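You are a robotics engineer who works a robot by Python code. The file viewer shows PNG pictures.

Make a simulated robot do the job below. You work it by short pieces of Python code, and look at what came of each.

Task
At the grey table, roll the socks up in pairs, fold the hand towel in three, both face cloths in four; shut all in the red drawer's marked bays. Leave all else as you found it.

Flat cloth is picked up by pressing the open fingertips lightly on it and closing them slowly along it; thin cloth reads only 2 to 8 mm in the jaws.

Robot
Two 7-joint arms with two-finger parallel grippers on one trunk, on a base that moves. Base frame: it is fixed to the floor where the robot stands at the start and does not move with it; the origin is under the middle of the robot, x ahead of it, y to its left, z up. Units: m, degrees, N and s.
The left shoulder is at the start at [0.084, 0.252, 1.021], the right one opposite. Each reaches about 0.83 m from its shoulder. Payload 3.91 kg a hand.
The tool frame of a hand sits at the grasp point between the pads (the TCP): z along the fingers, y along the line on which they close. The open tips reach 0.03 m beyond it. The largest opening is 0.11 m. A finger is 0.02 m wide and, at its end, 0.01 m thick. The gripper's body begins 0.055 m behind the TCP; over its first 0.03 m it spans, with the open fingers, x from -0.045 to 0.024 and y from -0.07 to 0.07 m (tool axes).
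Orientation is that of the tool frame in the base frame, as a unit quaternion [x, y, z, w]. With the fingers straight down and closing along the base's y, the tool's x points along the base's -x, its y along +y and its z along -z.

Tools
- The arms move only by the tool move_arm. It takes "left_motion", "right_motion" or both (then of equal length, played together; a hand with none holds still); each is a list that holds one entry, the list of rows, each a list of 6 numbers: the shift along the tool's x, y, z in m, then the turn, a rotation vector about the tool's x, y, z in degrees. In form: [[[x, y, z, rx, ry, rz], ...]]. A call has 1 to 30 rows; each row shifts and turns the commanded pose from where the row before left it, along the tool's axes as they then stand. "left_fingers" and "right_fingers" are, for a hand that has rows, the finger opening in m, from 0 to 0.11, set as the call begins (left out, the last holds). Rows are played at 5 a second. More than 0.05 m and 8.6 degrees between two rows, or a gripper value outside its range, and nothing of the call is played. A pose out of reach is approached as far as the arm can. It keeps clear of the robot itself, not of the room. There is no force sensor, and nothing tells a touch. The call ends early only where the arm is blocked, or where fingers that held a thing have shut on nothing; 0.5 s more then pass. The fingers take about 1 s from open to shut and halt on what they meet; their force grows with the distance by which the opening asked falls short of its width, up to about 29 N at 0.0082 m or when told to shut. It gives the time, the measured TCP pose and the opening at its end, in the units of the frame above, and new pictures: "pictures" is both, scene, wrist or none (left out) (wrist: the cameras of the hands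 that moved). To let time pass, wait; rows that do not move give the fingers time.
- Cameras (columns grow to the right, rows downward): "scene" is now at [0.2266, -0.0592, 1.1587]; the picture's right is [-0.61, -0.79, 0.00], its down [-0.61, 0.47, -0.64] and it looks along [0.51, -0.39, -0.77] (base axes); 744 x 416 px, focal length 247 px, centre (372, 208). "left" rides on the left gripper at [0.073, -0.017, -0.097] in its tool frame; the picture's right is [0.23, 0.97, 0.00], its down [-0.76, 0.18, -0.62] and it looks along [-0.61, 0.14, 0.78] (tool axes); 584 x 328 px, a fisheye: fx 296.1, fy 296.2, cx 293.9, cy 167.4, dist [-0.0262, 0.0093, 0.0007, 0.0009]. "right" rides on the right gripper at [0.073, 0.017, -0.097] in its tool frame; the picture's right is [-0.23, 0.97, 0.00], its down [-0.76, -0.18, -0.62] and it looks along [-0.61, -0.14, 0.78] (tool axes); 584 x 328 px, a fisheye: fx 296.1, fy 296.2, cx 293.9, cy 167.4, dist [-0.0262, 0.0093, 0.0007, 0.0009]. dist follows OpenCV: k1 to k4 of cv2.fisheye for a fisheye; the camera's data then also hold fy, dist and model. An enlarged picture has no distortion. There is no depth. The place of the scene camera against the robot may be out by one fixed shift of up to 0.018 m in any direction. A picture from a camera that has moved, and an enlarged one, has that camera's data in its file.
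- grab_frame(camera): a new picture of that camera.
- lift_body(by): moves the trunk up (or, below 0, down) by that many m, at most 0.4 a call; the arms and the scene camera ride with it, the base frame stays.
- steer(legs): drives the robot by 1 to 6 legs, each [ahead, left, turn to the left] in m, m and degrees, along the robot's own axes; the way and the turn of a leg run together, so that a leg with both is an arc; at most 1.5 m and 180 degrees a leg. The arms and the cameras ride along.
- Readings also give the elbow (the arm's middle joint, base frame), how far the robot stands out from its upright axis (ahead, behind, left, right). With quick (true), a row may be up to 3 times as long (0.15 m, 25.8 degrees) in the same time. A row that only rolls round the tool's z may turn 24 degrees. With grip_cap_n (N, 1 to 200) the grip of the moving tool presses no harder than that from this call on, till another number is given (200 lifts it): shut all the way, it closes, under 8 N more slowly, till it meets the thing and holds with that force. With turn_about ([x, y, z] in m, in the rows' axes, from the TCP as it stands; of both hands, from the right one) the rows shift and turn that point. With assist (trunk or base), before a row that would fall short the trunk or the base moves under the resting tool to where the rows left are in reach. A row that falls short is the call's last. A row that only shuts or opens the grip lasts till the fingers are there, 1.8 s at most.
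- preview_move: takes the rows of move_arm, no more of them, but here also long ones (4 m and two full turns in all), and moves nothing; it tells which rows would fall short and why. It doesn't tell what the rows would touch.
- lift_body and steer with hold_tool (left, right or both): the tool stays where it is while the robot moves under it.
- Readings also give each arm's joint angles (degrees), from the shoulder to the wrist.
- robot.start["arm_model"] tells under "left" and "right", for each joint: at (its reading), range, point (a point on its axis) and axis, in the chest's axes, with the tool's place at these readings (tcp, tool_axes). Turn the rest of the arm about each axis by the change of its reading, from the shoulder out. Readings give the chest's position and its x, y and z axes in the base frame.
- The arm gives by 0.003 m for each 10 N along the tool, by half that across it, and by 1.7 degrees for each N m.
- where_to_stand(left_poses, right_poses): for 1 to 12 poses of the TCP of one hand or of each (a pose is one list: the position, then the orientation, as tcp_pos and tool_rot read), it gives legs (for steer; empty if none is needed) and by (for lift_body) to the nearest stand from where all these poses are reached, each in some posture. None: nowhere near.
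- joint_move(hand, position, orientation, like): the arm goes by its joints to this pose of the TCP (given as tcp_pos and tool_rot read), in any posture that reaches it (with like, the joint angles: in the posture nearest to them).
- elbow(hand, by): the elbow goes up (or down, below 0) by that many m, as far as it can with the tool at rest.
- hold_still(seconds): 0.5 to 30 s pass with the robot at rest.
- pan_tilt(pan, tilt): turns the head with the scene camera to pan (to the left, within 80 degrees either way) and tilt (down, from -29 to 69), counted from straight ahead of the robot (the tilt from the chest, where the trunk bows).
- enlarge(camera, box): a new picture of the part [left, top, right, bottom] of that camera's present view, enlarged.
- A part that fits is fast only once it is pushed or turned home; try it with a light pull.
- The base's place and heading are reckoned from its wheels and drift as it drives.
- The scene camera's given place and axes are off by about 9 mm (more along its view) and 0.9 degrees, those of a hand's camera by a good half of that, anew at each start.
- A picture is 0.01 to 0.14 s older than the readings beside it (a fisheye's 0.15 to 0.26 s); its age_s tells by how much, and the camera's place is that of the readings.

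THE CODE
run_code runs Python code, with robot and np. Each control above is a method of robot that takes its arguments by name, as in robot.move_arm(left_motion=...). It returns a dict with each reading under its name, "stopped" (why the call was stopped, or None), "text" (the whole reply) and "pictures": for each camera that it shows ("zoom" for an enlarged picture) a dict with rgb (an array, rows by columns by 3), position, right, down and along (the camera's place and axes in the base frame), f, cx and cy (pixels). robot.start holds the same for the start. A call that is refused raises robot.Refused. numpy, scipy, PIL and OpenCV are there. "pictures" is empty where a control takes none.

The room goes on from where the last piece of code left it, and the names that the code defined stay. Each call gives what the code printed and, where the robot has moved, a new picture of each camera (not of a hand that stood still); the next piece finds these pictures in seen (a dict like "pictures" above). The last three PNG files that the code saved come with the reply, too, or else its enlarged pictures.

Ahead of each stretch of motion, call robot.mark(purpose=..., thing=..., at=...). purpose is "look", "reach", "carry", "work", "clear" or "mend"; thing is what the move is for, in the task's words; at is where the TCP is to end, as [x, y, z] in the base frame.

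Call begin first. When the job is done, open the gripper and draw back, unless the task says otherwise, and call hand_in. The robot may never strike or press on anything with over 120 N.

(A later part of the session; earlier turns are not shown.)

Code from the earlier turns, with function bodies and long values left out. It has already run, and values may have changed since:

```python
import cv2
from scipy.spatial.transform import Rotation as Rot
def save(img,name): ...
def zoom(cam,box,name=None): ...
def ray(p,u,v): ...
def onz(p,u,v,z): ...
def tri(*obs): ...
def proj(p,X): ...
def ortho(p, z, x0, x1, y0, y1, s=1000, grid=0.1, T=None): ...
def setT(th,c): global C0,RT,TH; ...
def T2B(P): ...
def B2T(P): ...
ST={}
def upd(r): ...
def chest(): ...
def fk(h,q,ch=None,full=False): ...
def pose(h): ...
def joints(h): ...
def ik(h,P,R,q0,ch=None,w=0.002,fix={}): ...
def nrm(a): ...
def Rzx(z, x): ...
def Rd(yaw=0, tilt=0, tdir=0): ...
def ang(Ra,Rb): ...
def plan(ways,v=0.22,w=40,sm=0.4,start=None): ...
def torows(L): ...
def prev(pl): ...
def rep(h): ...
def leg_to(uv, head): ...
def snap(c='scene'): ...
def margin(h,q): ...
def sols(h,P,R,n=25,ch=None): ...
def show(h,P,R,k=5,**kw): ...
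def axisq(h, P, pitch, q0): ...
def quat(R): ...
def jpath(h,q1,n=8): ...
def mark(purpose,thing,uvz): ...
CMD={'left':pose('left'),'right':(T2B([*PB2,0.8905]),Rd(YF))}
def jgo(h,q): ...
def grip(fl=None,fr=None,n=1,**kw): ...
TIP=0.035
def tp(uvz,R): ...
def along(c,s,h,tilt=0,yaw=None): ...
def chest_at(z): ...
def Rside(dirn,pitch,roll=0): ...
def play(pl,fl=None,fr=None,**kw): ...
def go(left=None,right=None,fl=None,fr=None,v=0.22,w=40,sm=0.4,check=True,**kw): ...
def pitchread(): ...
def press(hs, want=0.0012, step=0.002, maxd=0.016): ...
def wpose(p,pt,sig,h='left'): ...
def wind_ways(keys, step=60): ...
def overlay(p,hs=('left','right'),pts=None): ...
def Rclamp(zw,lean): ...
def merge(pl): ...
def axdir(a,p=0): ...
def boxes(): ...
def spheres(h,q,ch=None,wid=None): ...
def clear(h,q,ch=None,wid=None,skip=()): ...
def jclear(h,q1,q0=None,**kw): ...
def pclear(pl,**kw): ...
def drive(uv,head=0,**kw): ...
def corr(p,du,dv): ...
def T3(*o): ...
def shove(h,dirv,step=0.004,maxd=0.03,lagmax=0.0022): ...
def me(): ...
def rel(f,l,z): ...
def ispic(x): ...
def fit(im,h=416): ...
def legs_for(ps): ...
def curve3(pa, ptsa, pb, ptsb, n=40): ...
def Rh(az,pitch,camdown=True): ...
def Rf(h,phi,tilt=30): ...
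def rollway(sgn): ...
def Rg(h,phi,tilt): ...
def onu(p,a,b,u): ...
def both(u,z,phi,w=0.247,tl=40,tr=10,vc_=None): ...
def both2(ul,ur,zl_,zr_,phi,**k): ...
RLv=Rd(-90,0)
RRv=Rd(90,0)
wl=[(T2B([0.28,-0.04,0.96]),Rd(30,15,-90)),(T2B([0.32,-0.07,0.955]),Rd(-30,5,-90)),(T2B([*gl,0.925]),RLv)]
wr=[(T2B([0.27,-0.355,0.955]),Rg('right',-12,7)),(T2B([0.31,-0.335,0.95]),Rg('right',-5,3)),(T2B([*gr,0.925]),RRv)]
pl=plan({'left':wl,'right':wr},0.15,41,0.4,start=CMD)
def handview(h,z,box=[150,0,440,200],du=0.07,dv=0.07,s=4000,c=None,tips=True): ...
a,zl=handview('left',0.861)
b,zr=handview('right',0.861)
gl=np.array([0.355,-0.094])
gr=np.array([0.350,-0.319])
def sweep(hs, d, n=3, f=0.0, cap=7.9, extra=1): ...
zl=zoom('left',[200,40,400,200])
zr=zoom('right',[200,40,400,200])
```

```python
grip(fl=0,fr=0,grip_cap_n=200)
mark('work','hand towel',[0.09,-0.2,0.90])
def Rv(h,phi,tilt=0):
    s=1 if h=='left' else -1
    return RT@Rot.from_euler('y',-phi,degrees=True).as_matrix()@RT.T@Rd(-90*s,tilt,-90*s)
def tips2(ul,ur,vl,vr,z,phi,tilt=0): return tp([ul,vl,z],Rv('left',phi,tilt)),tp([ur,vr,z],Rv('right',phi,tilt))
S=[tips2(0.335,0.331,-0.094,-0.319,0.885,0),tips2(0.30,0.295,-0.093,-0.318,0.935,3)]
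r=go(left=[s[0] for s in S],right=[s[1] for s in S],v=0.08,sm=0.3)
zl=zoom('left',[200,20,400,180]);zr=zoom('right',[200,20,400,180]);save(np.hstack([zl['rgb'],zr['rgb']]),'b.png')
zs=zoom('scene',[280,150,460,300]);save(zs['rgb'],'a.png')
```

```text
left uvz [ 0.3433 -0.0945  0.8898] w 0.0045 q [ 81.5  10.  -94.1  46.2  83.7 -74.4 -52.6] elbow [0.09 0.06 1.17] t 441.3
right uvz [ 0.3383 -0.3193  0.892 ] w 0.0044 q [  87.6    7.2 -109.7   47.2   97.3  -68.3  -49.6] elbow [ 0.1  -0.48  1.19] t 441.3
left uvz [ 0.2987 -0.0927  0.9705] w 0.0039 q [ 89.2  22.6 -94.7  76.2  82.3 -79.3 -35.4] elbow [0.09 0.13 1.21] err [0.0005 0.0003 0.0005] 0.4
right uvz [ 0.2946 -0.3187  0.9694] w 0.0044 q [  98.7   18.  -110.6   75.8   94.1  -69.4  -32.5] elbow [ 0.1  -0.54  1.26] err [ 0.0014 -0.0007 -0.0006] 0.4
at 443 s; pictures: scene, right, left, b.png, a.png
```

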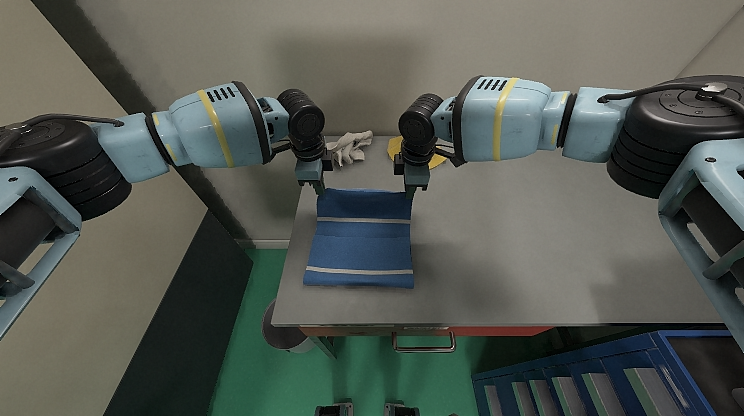

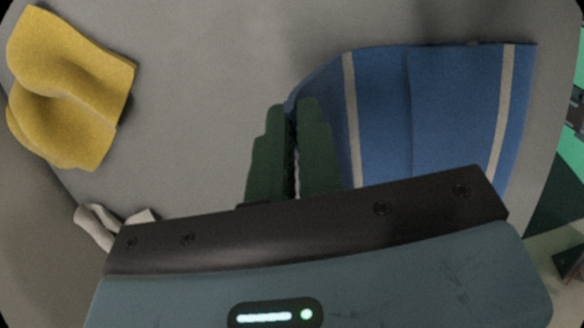

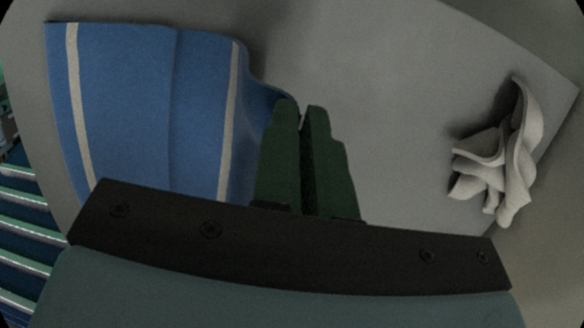

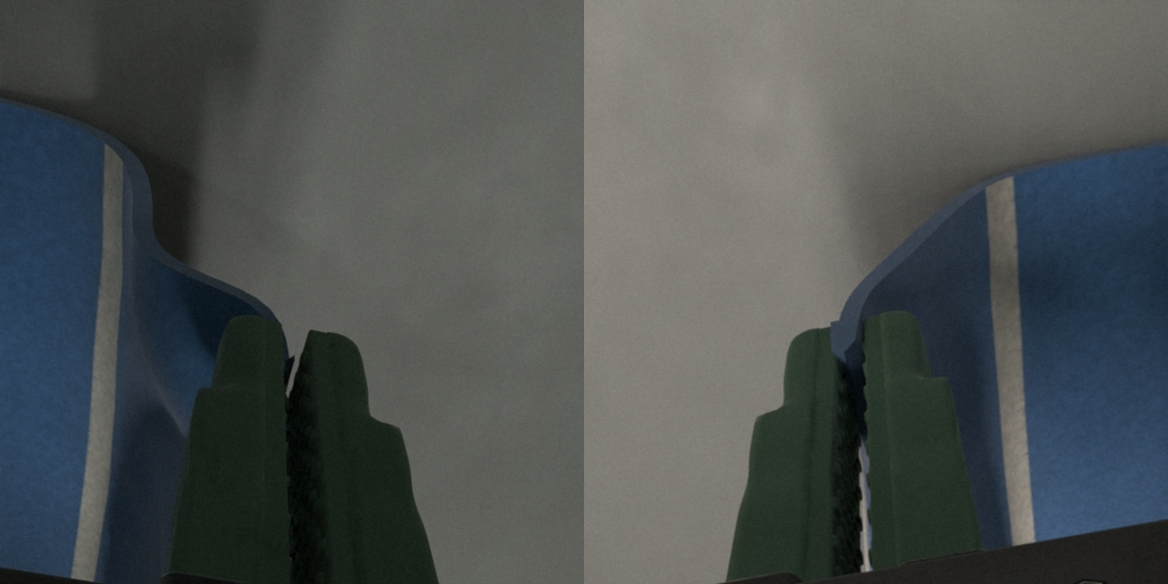

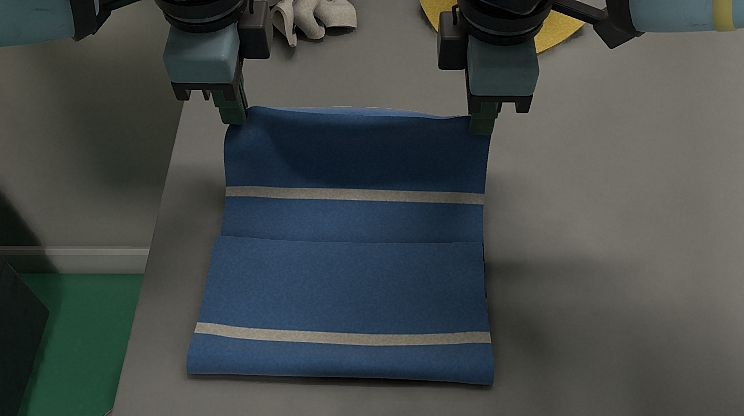

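```python
S=[tips2(0.245,0.24,-0.091,-0.316,0.965,10),tips2(0.185,0.18,-0.088,-0.313,0.957,22),tips2(0.135,0.13,-0.085,-0.310,0.915,32)]
S_end=tips2(0.113,0.108,-0.084,-0.309,0.882,36)
pl=plan({'left':[s[0] for s in S]+[S_end[0]],'right':[s[1] for s in S]+[S_end[1]]},0.1,30,0.4,start=CMD);print(prev(pl)['text'][:400],pclear(pl,wid=0.005,skip=('tip',)))
r=go(left=[s[0] for s in S],right=[s[1] for s in S],v=0.1,w=30)
zs=zoom('scene',[280,190,460,320]);zl=zoom('left',[120,0,500,230]);zr=zoom('right',[100,0,480,230])
save(np.hstack([ortho(z,0.866,0.0,0.3,-0.38,-0.02,s=1500,grid=0.05,T=T2B) for z in(zs,zl,zr)]),'a.png');save(np.hstack([zl['rgb'],zr['rgb']]),'b.png')
```

```text
every row is in reach {'left': ((0.068, 'rail', 'top'), array([  76.,   36., -113.,  134.,   18.,  -89.,   19.])), 'right': ((0.068, 'rail', 'top'), array([  90.,   20., -127.,  131.,   27.,  -87.,   38.]))}
left uvz [ 0.1169 -0.0845  0.9454] w 0.0035 q [  84.    37.2 -109.6  133.3   31.3  -85.3   15.3] elbow [0.05 0.21 1.18] err [0.0005 0.0005 0.0007] 0.3
right uvz [ 0.1124 -0.3102  0.9444] w 0.0041 q [  98.2   22.4 -123.5  130.4   37.7  -80.    32.6] elbow [ 0.09 -0.57  1.25] err [ 0.0009 -0.0002 -0.0003] 0.3
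at 446 s; pictures: scene, right, left, a.png, b.png
```

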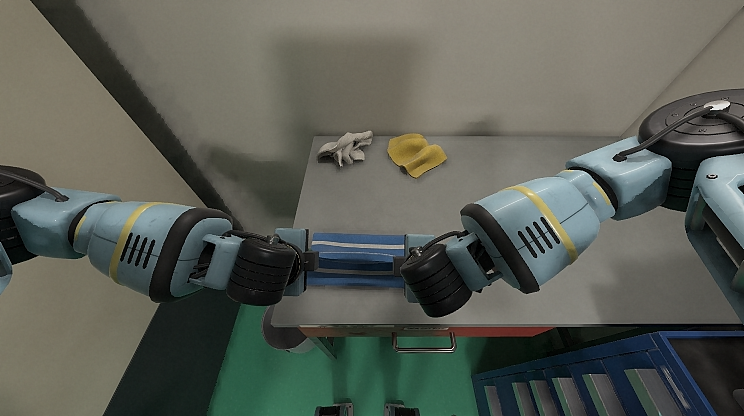

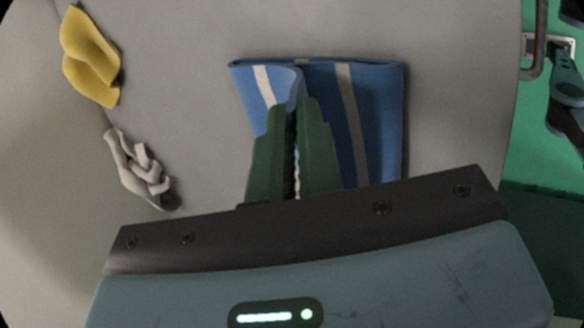

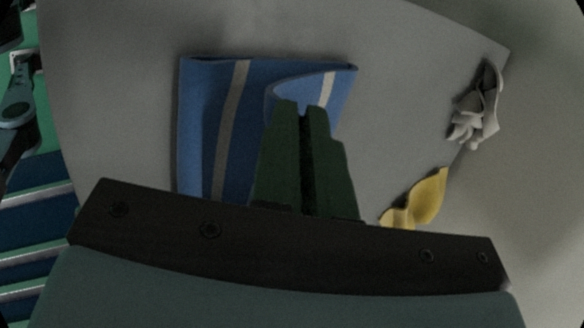

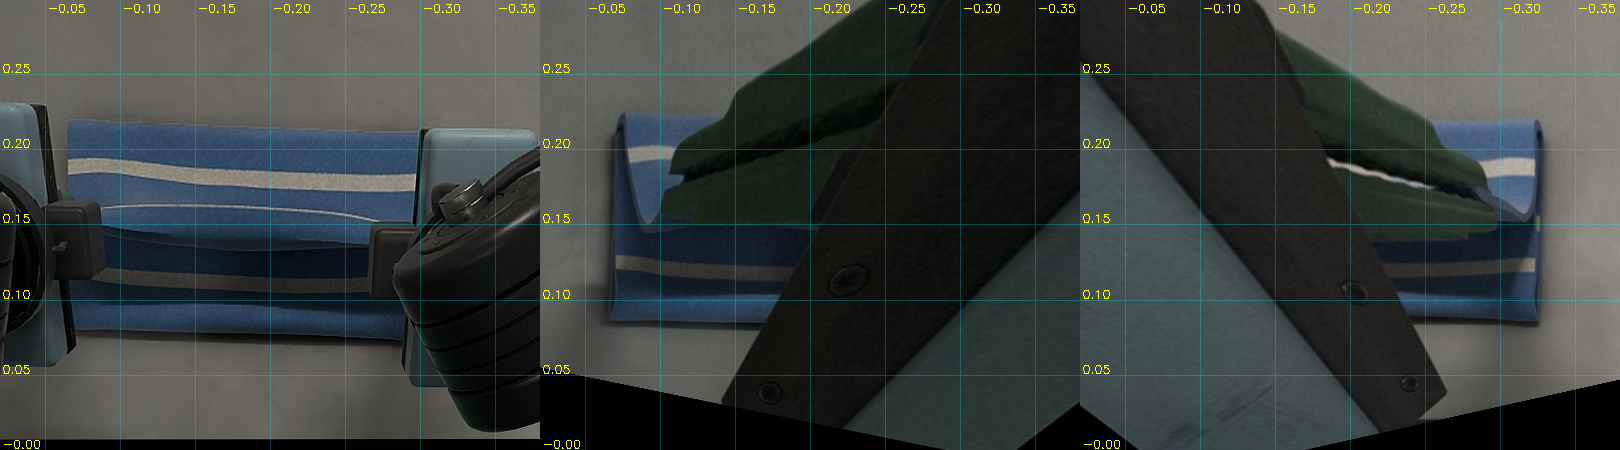

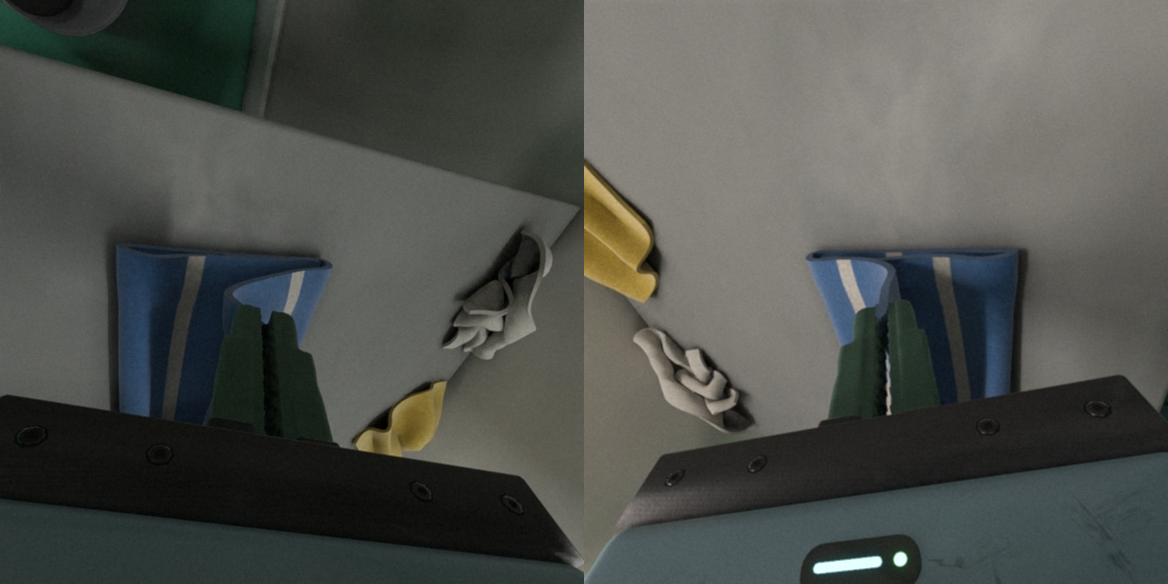

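```python
S_end=tips2(0.110,0.107,-0.084,-0.309,0.883,38)
r=go(left=[S_end[0]],right=[S_end[1]],v=0.07,w=30,sm=0.3)
a1=zoom('scene',[290,210,440,310])['rgb']
mark('clear','hand towel',[0.07,-0.2,0.95])
grip(fl=0.018,fr=0.018)
S=[tips2(0.092,0.089,-0.066,-0.327,0.886,36),tips2(0.085,0.082,-0.035,-0.36,0.93,25)]
r=go(left=[s[0] for s in S],right=[s[1] for s in S],v=0.08,w=30,sm=0.3)
zs=zoom('scene',[290,210,440,310]);save(np.vstack([a1,zs['rgb']]),'a.png')
```

```text
left uvz [ 0.0894 -0.0844  0.9104] w 0.0034 q [  77.1   35.2 -115.5  134.3   15.4  -90.3   21.4] elbow [0.04 0.2  1.15] err [ 0.0009 -0.0004 -0.0002] 0.2
right uvz [ 0.0864 -0.3092  0.9102] w 0.0041 q [  91.7   17.9 -129.2  131.    25.5  -87.7   40.8] elbow [ 0.1  -0.55  1.21] err [ 0.0009 -0.0002 -0.0004] 0.2
left uvz [ 0.0895 -0.0833  0.9105] w 0.0184 q [  77.1   35.4 -115.6  134.4   15.4  -90.1   21.3] elbow [0.04 0.21 1.15] t 448.3
right uvz [ 0.0862 -0.3091  0.9103] w 0.0181 q [  91.7   18.  -129.2  130.9   25.6  -87.7   40.8] elbow [ 0.1  -0.55  1.21] t 448.3
left uvz [ 0.0712 -0.0347  0.9616] w 0.0184 q [  87.4   48.4 -111.1  143.3   37.8  -83.4   12.6] elbow [0.01 0.27 1.21] err [ 0.0009  0.0003 -0.0001] 0.2
right uvz [ 0.0679 -0.3601  0.9606] w 0.0181 q [ 103.7   31.5 -127.2  141.2   42.   -76.7   31.3] elbow [ 0.07 -0.62  1.27] err [ 0.0007 -0.0001 -0.0011] 0.2
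at 450 s; pictures: scene, right, left, a.png
```

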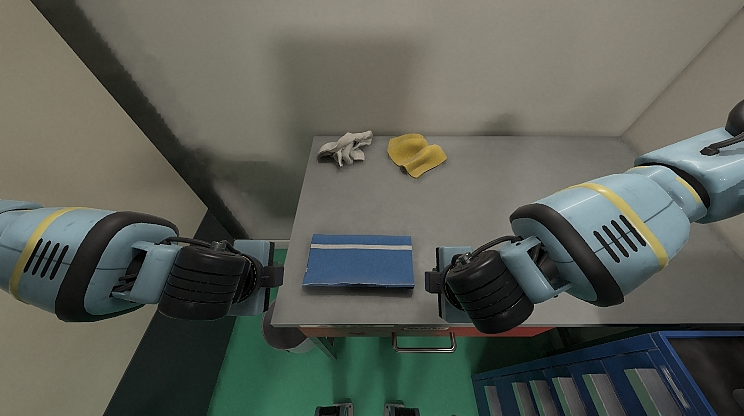

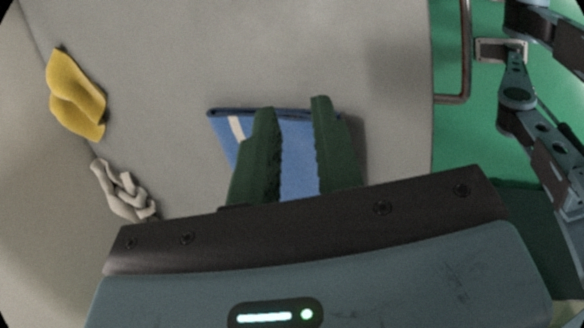

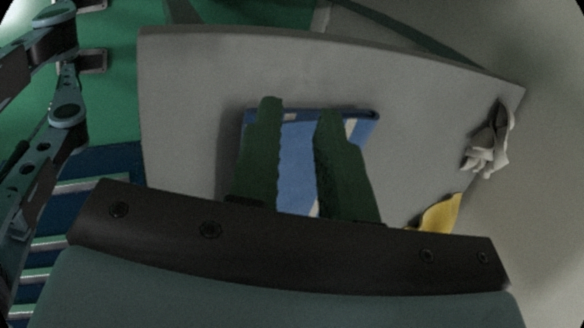

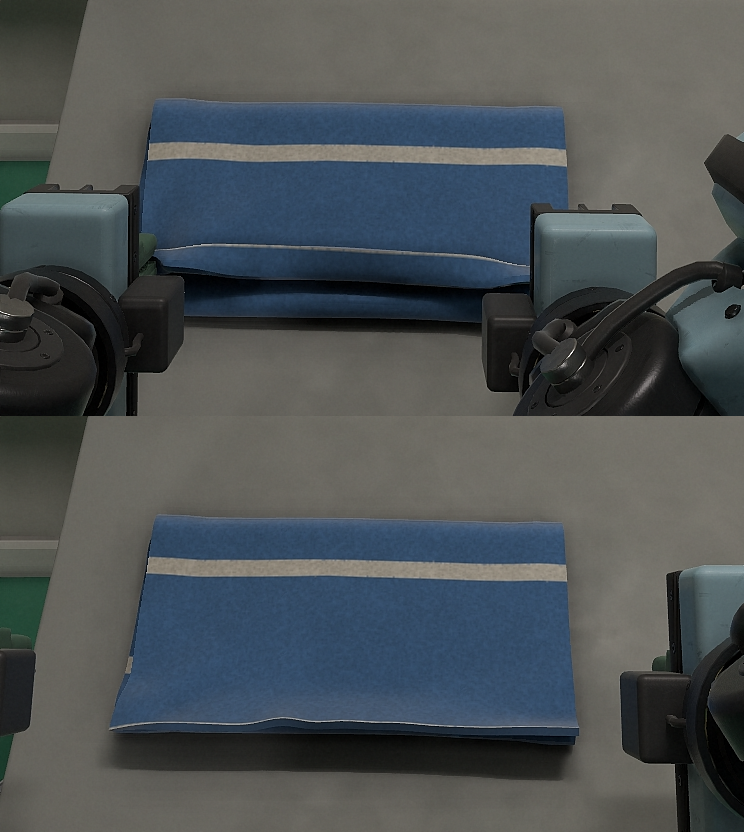

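```python
zs=zoom('scene',[290,210,440,310]);zl=zoom('left',[220,60,400,180]);zr=zoom('right',[190,60,370,180])
save(np.hstack([ortho(zs,0.872,0.0,0.3,-0.38,-0.02,s=1940,grid=0.05,T=T2B)[:580],zl['rgb'][:580],zr['rgb'][:580]]),'a.png')
zw=zoom('scene',[305,120,385,175]);zy=zoom('scene',[378,125,458,185])
save(np.vstack([cv2.resize(z['rgb'],None,fx=1.5,fy=1.5,interpolation=cv2.INTER_CUBIC) for z in(zw,zy)]),'b.png')
```

```text
at 450 s; pictures: a.png, b.png
```

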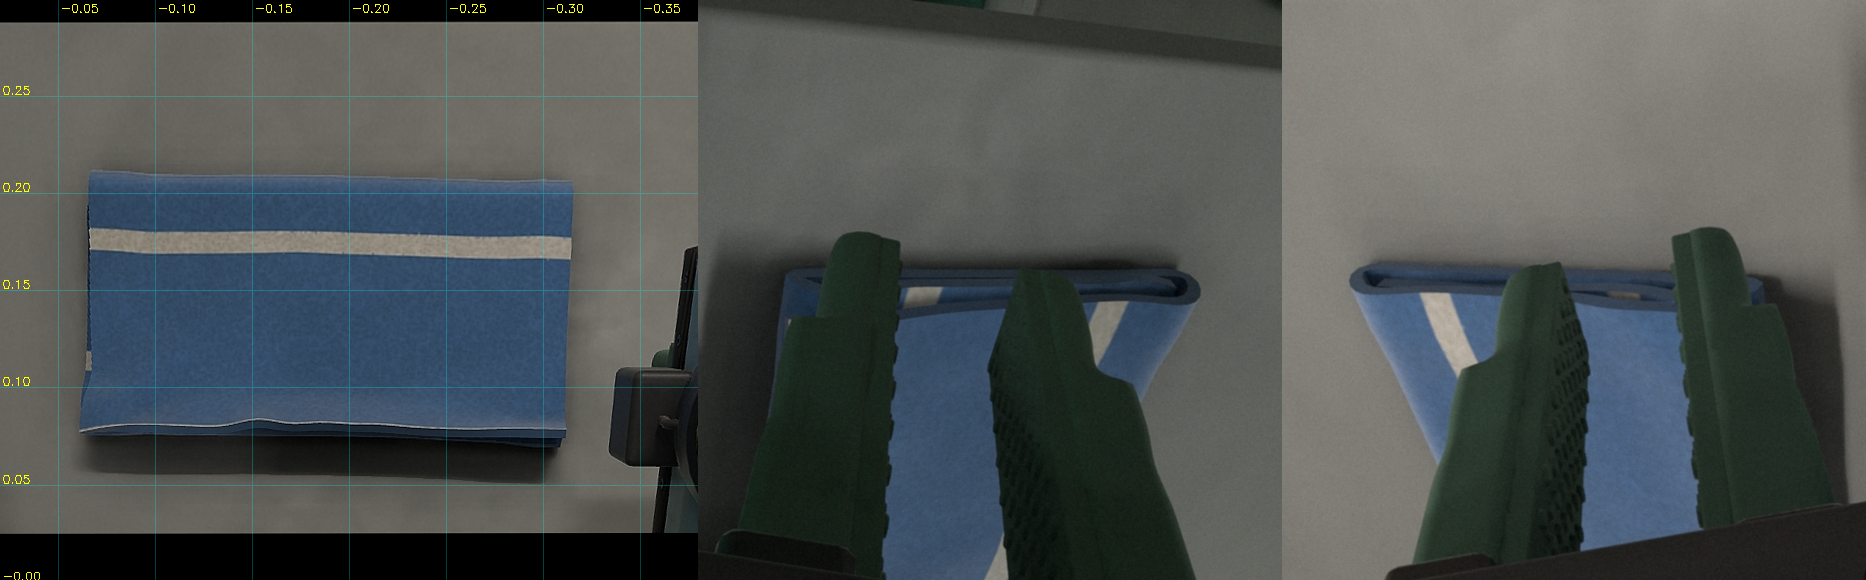

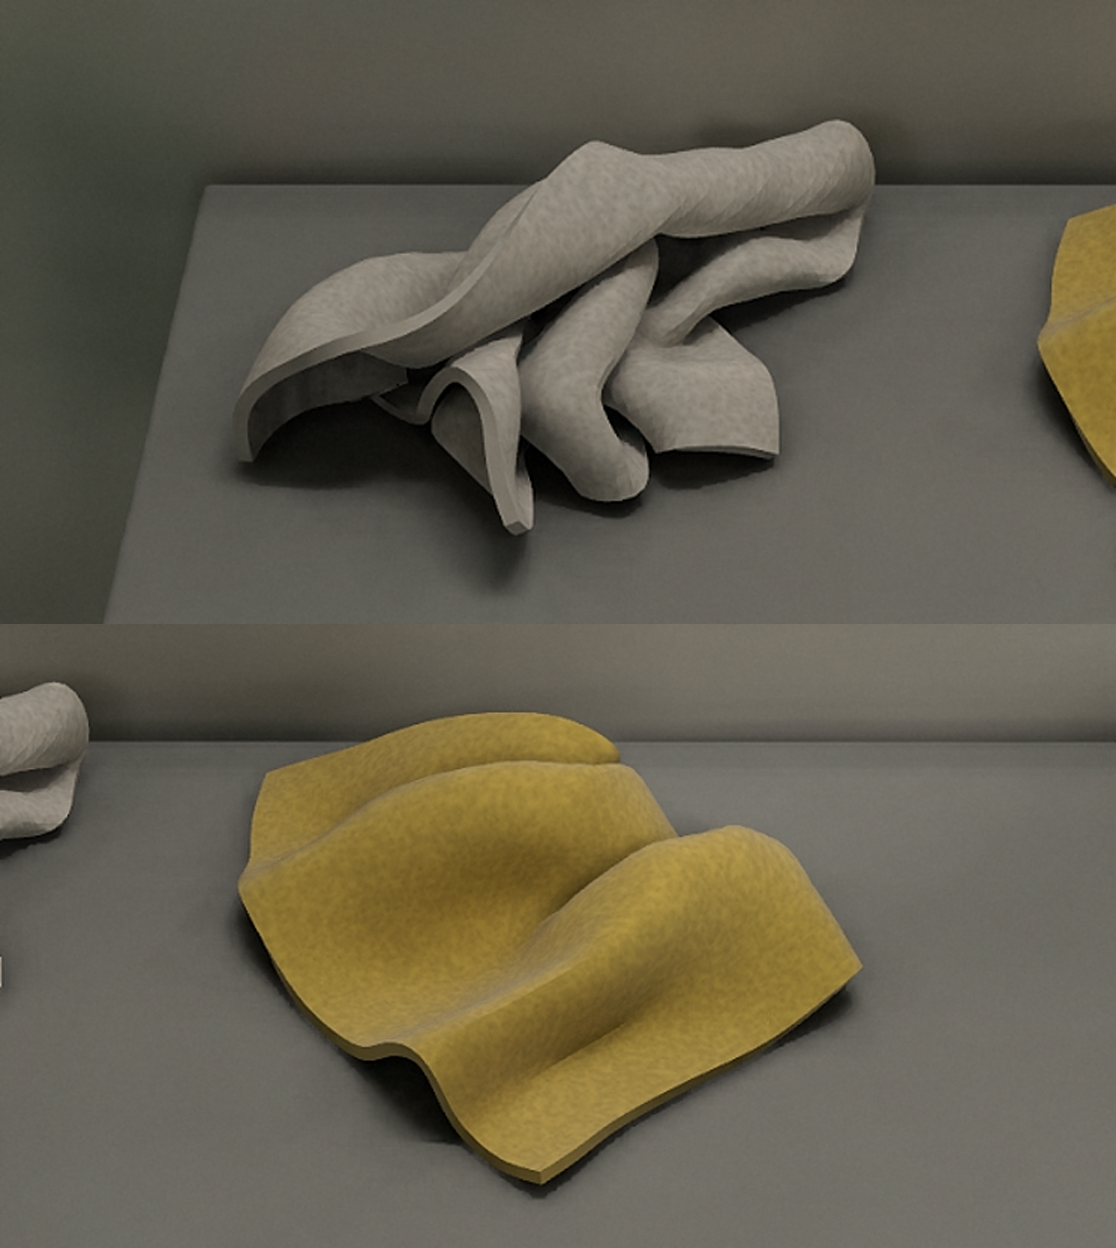

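```python
zr=zoom('right',[35,35,125,150]);zl=zoom('left',[395,160,475,240]);zl2=zoom('left',[445,90,535,185]);zr2=zoom('right',[80,145,170,235])
save(np.vstack([np.hstack([zr['rgb'],zl['rgb']]),np.hstack([zr2['rgb'],zl2['rgb']])]),'a.png')
save(ortho(zoom('scene',[300,110,460,190]),0.865,0.38,0.72,-0.52,0.02,s=2500,grid=0.05,T=T2B),'b.png')
```

```text
at 450 s; pictures: a.png, b.png
```

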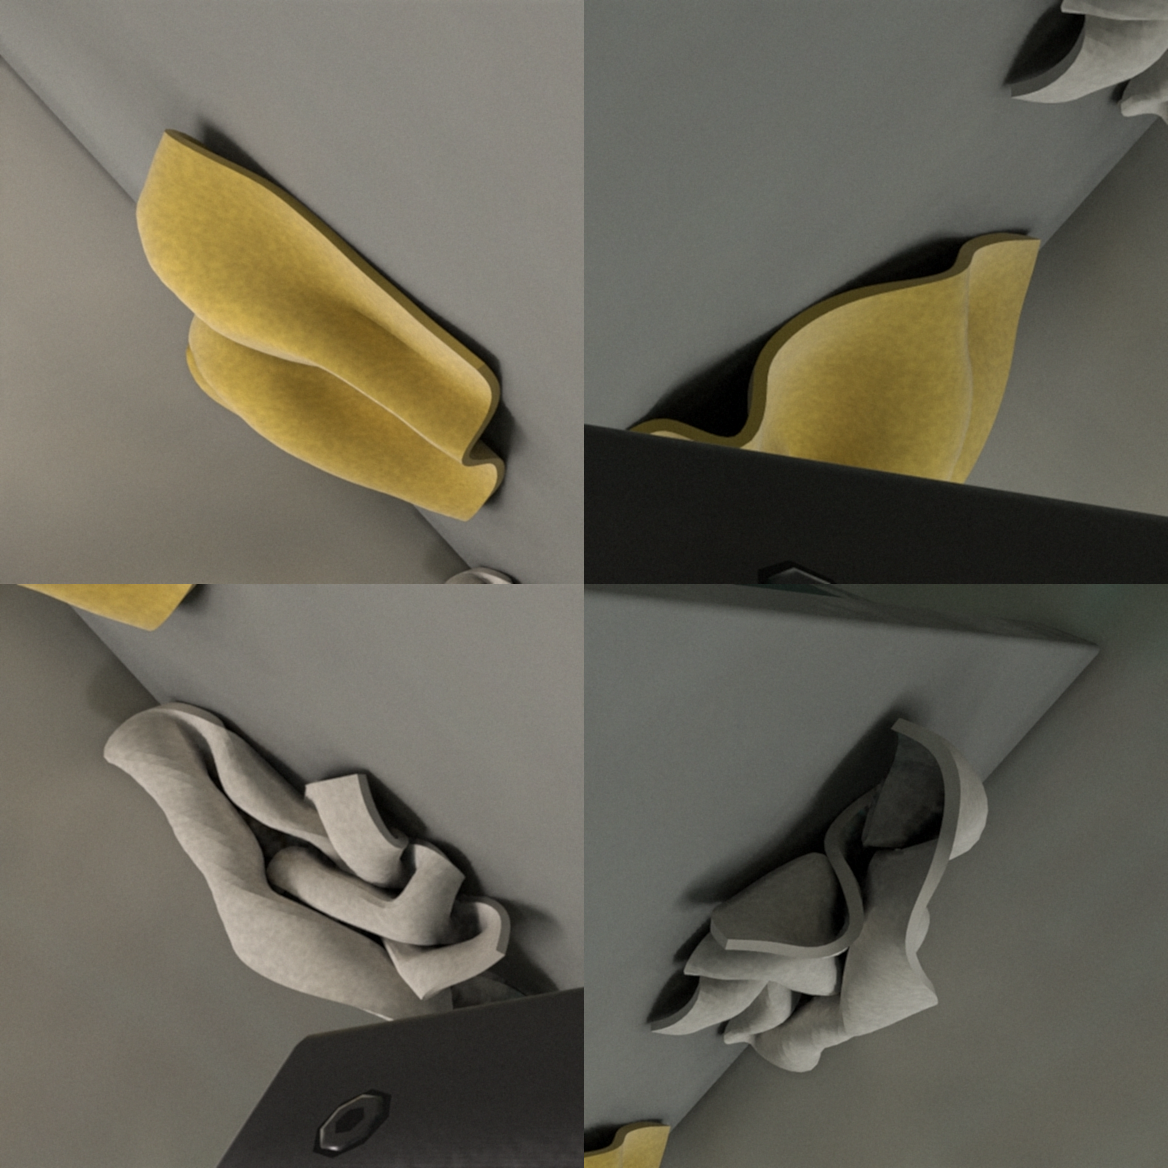

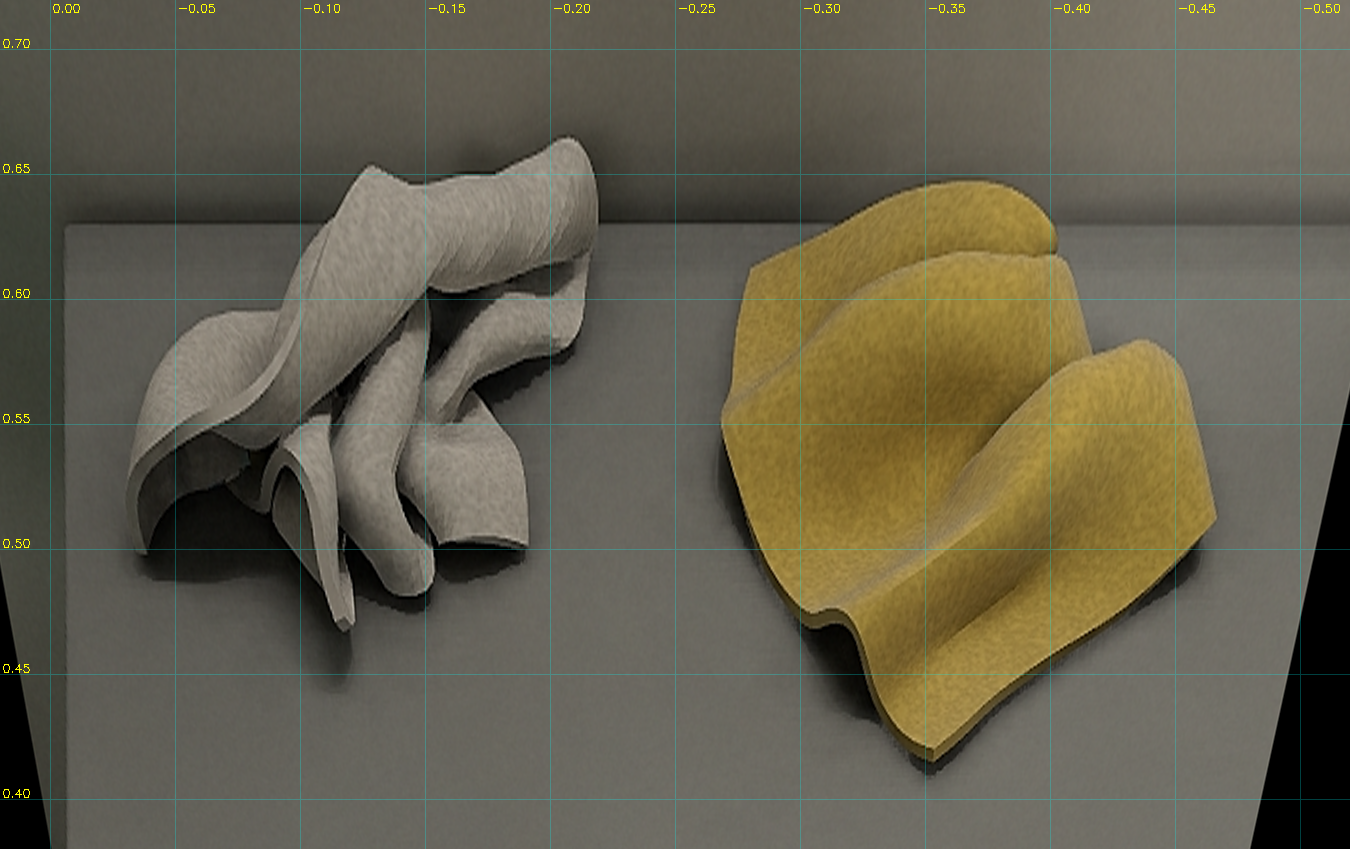

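```python
zr=zoom('right',[44,38,76,70]);zs=zoom('scene',[425,140,455,170])
a=np.hstack([zr['rgb'],fit(zs['rgb'],584)])
def around(p,uvz,r,size=400):
    c=proj(p,T2B(uvz)[None])[0];M=np.array([[size/(2*r),0,size/2-c[0]*size/(2*r)],[0,size/(2*r),size/2-c[1]*size/(2*r)]]);return cv2.warpAffine(p['rgb'],M,(size,size),flags=cv2.INTER_CUBIC)
row=[]
for nm in['zr4','R4','R5','R7','R12','z7r','zr2','R2','S0']:
    p=globals()[nm];c=proj(p,T2B([0.54,-0.40,0.87])[None])[0];dist=np.linalg.norm(T2B([0.54,-0.40,0.87])-p['position']);H,W=p['rgb'].shape[:2]
    print(nm,c.round(),B2T(p['position']).round(2))
    if 0<c[0]<W and 0<c[1]<H and len(row)<4:row.append(around(p,[0.54,-0.40,0.87],0.16*p['f']/dist))
save(cv2.convertScaleAbs(a,alpha=1.4),'a.png')
if row:save(np.hstack(row),'b.png')
```

```text
zr4 [221. 586.] [-0.02 -0.71  1.28]
R4 [473. 214.] [-0.02 -0.71  1.28]
R5 [131. 306.] [ 0.02 -0.53  1.05]
R7 [315.  15.] [ 0.2  -0.3   1.31]
R12 [203. 348.] [ 0.03 -0.68  1.02]
z7r [-22. 455.] [ 0.2  -0.44  1.32]
zr2 [-151. -286.] [ 0.01 -0.43  1.04]
R2 [285. 281.] [-0.19 -0.43  1.28]
S0 [369.  47.] [-0.35 -0.07  1.16]
at 450 s; pictures: a.png, b.png
```

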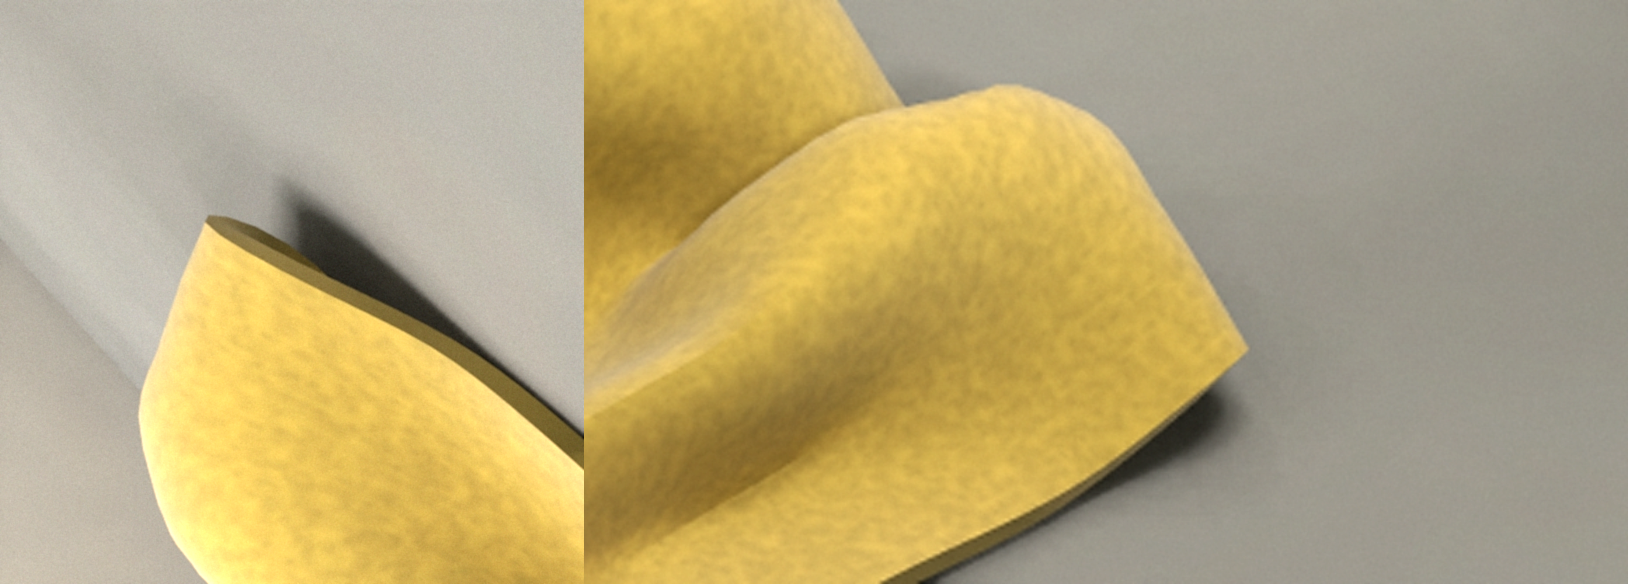

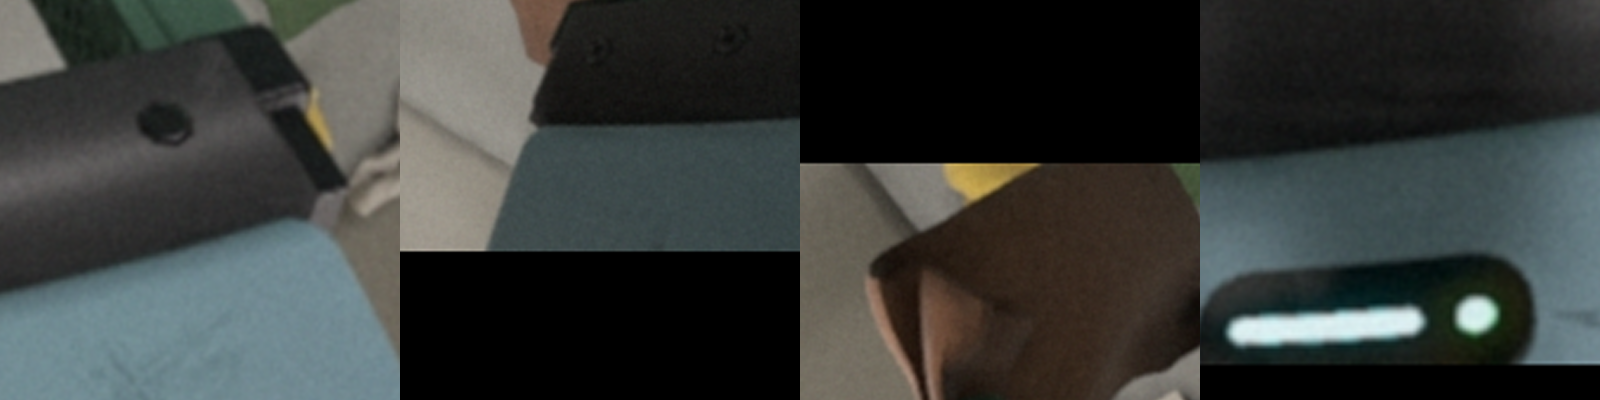

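```python
mark('reach','hand towel',[0.15,-0.14,0.903])
Pr,Rr=CMD['right']
wl=[(T2B([0.12,-0.10,0.96]),Rv('left',8)),(T2B([0.150,-0.14,0.93]),RLv),(T2B([0.150,-0.14,0.906]),RLv)]
wr=[(T2B([0.14,-0.38,0.99]),Rd(75,18,10)),(T2B([0.19,-0.39,1.0]),Rd(62,15,20)),(T2B([0.22,-0.39,1.0]),Rd(55,15,25))]
r=go(left=wl,right=wr,fl=0.06,fr=0.036,v=[0.15,0.12,0.05],w=35,sm=0.3)
press('left',want=0.0012,step=0.002,maxd=0.012)
zl=zoom('left',[120,0,500,230]);save(np.hstack([zl['rgb'],ortho(zl,0.868,0.0,0.3,-0.2,0.05,s=1947,grid=0.05,T=T2B)[:584]]),'a.png')
```

```text
left uvz [ 0.1512 -0.14    0.906 ] w 0.0602 q [  84.7   24.7 -103.1  102.9   74.2  -75.    -8.5] elbow [0.08 0.15 1.18] err [0.0012 0.     0.    ] 0.2
right uvz [ 0.2212 -0.3898  0.999 ] w 0.0361 q [ 107.2   41.  -116.   110.8   78.2  -58.6   18.4] elbow [ 0.04 -0.67  1.29] err [ 0.0012  0.0002 -0.001 ] 0.2
{'left': (np.float64(0.906), np.float64(0.0))} pitch 7.337
{'left': (np.float64(0.904), np.float64(0.0002))} pitch 7.342
{'left': (np.float64(0.902), np.float64(0.0001))} pitch 7.337
{'left': (np.float64(0.9), np.float64(0.0005))} pitch 7.331
{'left': (np.float64(0.898), np.float64(0.0008))} pitch 7.319
{'left': (np.float64(0.8974), np.float64(0.0014))} pitch 7.325
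at 455 s; pictures: scene, right, left, a.png
```

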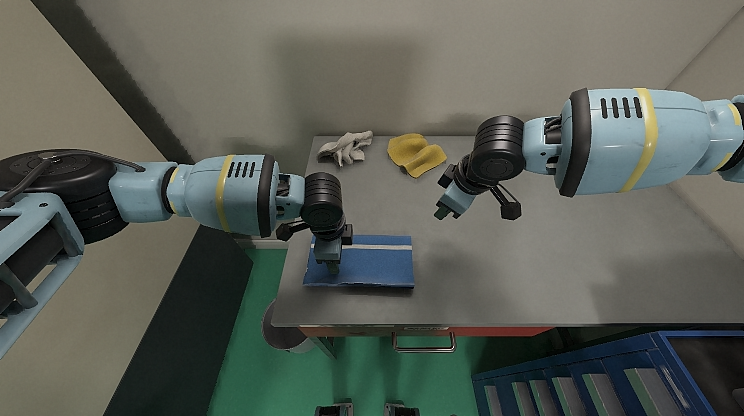

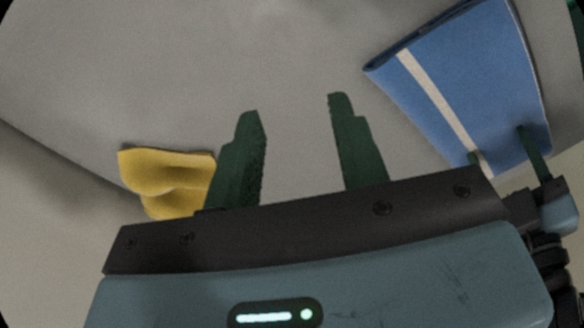

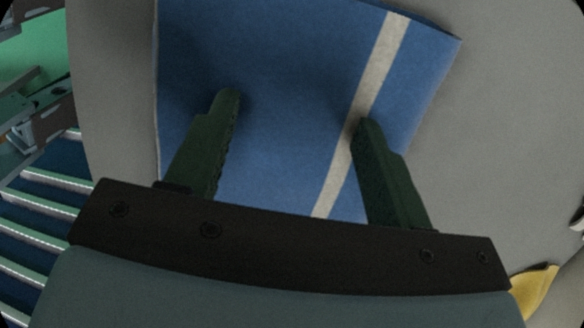

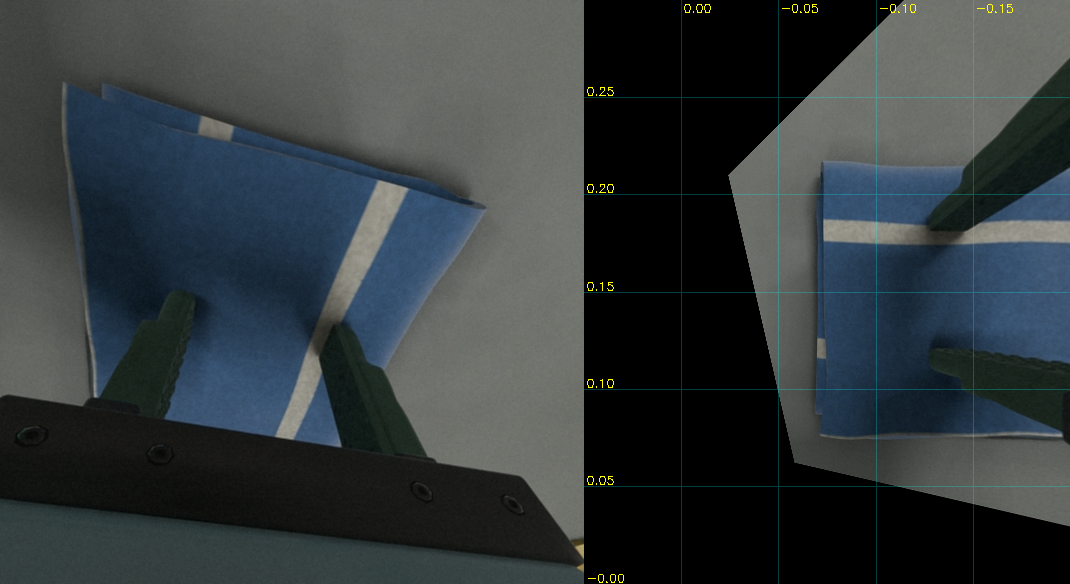

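```python
Pl,Rl=CMD['left'];mark('carry','hand towel',B2T(Pl+RT@[-0.055,0.098,0]))
r=go(left=[(Pl+RT@[-0.055,0.098,0],Rl)],v=0.07,sm=0.4)
zs=zoom('scene',[240,220,420,340]);save(zs['rgb'],'a.png')
```

```text
left uvz [ 0.0965 -0.0423  0.8986] w 0.0600 q [  84.4   43.1 -107.5  120.    67.7  -72.4   -8.2] elbow [0.03 0.24 1.19] err [ 0.0015 -0.0003  0.0012] 0.3
at 458 s; pictures: scene, left, a.png
```

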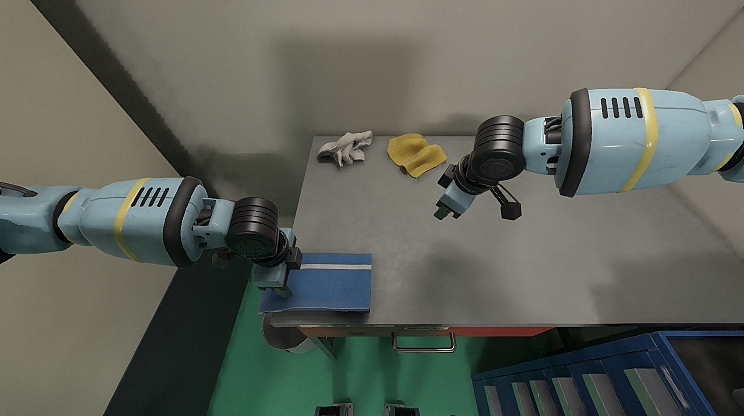

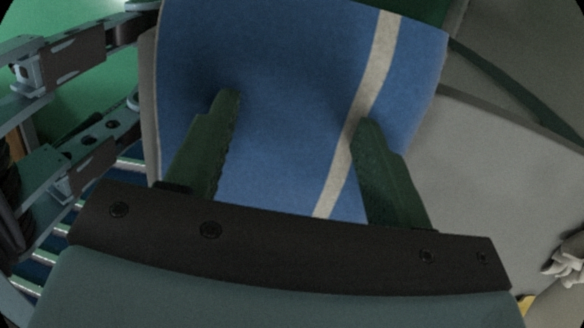

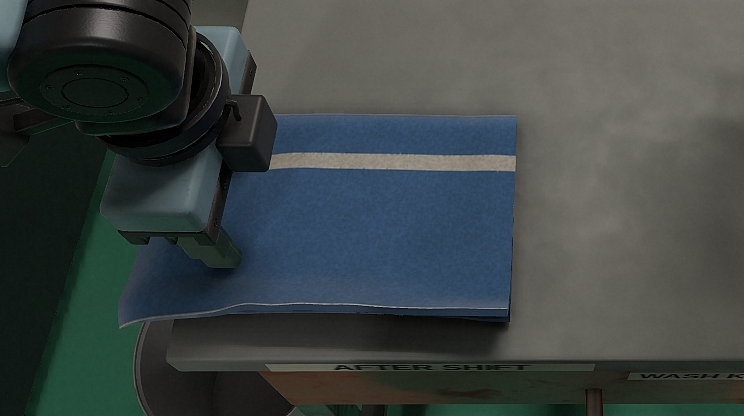

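```python
R1=Rd(33,28,33);Pl,Rl=CMD['left']
mark('reach','yellow face cloth',[0.43,-0.357,0.89])
wl=[(Pl+[0,0,0.04],Rl),(T2B([0.17,-0.10,1.0]),Rd(-90,5,-90))]
wr=[(T2B([0.27,-0.39,0.985]),Rd(47,20,30)),tp([0.425,-0.360,0.895],R1)]
pl=plan({'left':wl,'right':wr+[]},0.15,35,0.4,start=CMD);print(prev(pl)['text'][:400])
pl=plan({'right':wr+[tp([0.44,-0.352,0.86],R1)]},0.15,35,0.4,start=CMD);print(prev(pl)['text'][:400])
r=go(left=wl,right=wr,fl=0.036,v=0.15,w=35)
b,zr=handview('right',0.858,box=[130,0,460,220]);zs=zoom('scene',[385,140,455,195])
save(np.hstack([b,fit(zr['rgb'],560),fit(zs['rgb'],560)[:,200:800]]),'a.png')
```

```text
every row is in reach
every row is in reach
left uvz [ 0.1708 -0.0996  1.    ] w 0.0360 q [ 92.7  35.2 -96.7 109.2  84.8 -77.5 -15.6] elbow [0.06 0.2  1.23] err [0.0008 0.0004 0.    ] 0.2
right uvz [ 0.4119 -0.3687  0.9247] w 0.0361 q [  88.4   21.7 -106.5   58.    90.4  -41.     5.6] elbow [ 0.09 -0.57  1.2 ] err [ 0.0007  0.0003 -0.0012] 0.3
at 460 s; pictures: scene, right, left, a.png
```

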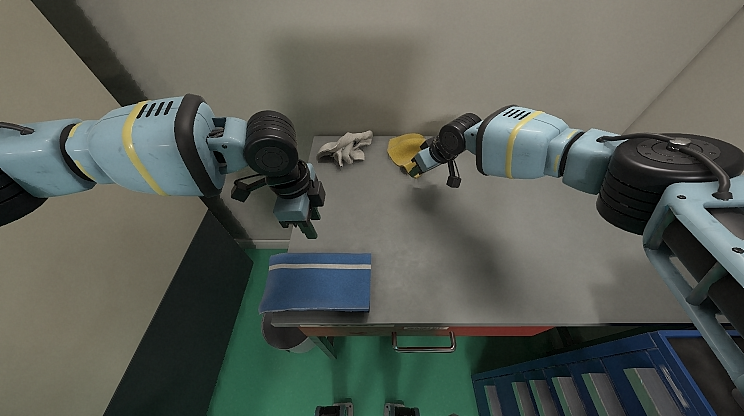

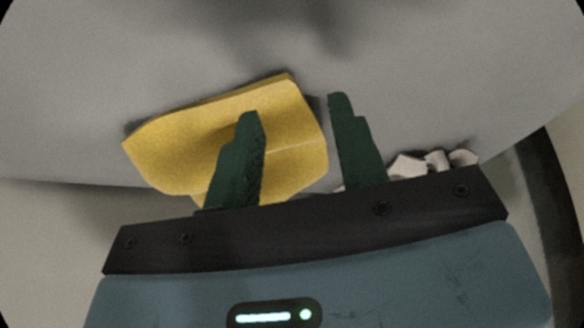

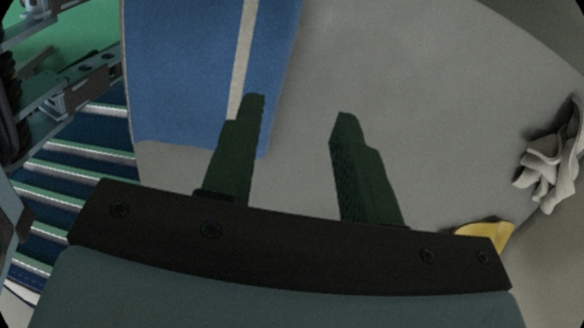

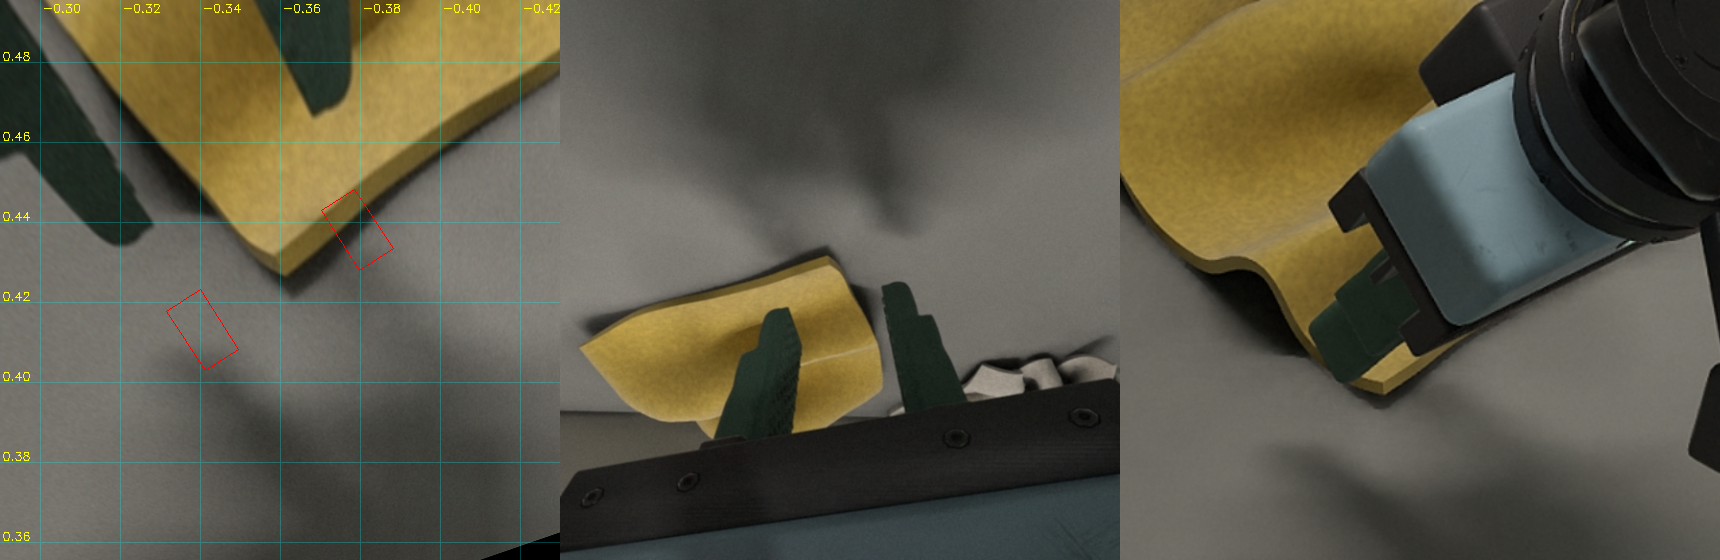

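```python
R1=Rd(40,26,40)
r=go(right=[tp([0.4465,-0.360,0.878],R1),tp([0.4495,-0.3576,0.8635],R1)],v=[0.07,0.04],sm=0.2)
press('right',want=0.0012,step=0.0015,maxd=0.008)
a=zoom('right',[200,40,400,200])['rgb']
sweep(['right'],[0.0064,-0.0077,0],n=2)
zr=zoom('right',[200,40,400,200]);save(np.hstack([a,zr['rgb']]),'b.png')
```

```text
right uvz [ 0.4383 -0.367   0.8943] w 0.0361 q [ 81.2  10.7 -97.5  31.5 101.3 -46.6 -23.7] elbow [ 0.09 -0.5   1.16] err [ 0.0006  0.0005 -0.0007] 0.2
{'right': (np.float64(0.895), np.float64(-0.0007))} pitch 7.221
{'right': (np.float64(0.8935), np.float64(-0.0001))} pitch 7.210
{'right': (np.float64(0.892), np.float64(0.0004))} pitch 7.187
{'right': (np.float64(0.8905), np.float64(0.0015))} pitch 7.169
right uvz [ 0.4453 -0.375   0.892 ] w 0.0081 q [ 80.2   7.1 -94.7  22.5 103.  -48.4 -30.5] elbow [ 0.09 -0.48  1.16] 465.7
at 466 s; pictures: scene, right, b.png
```

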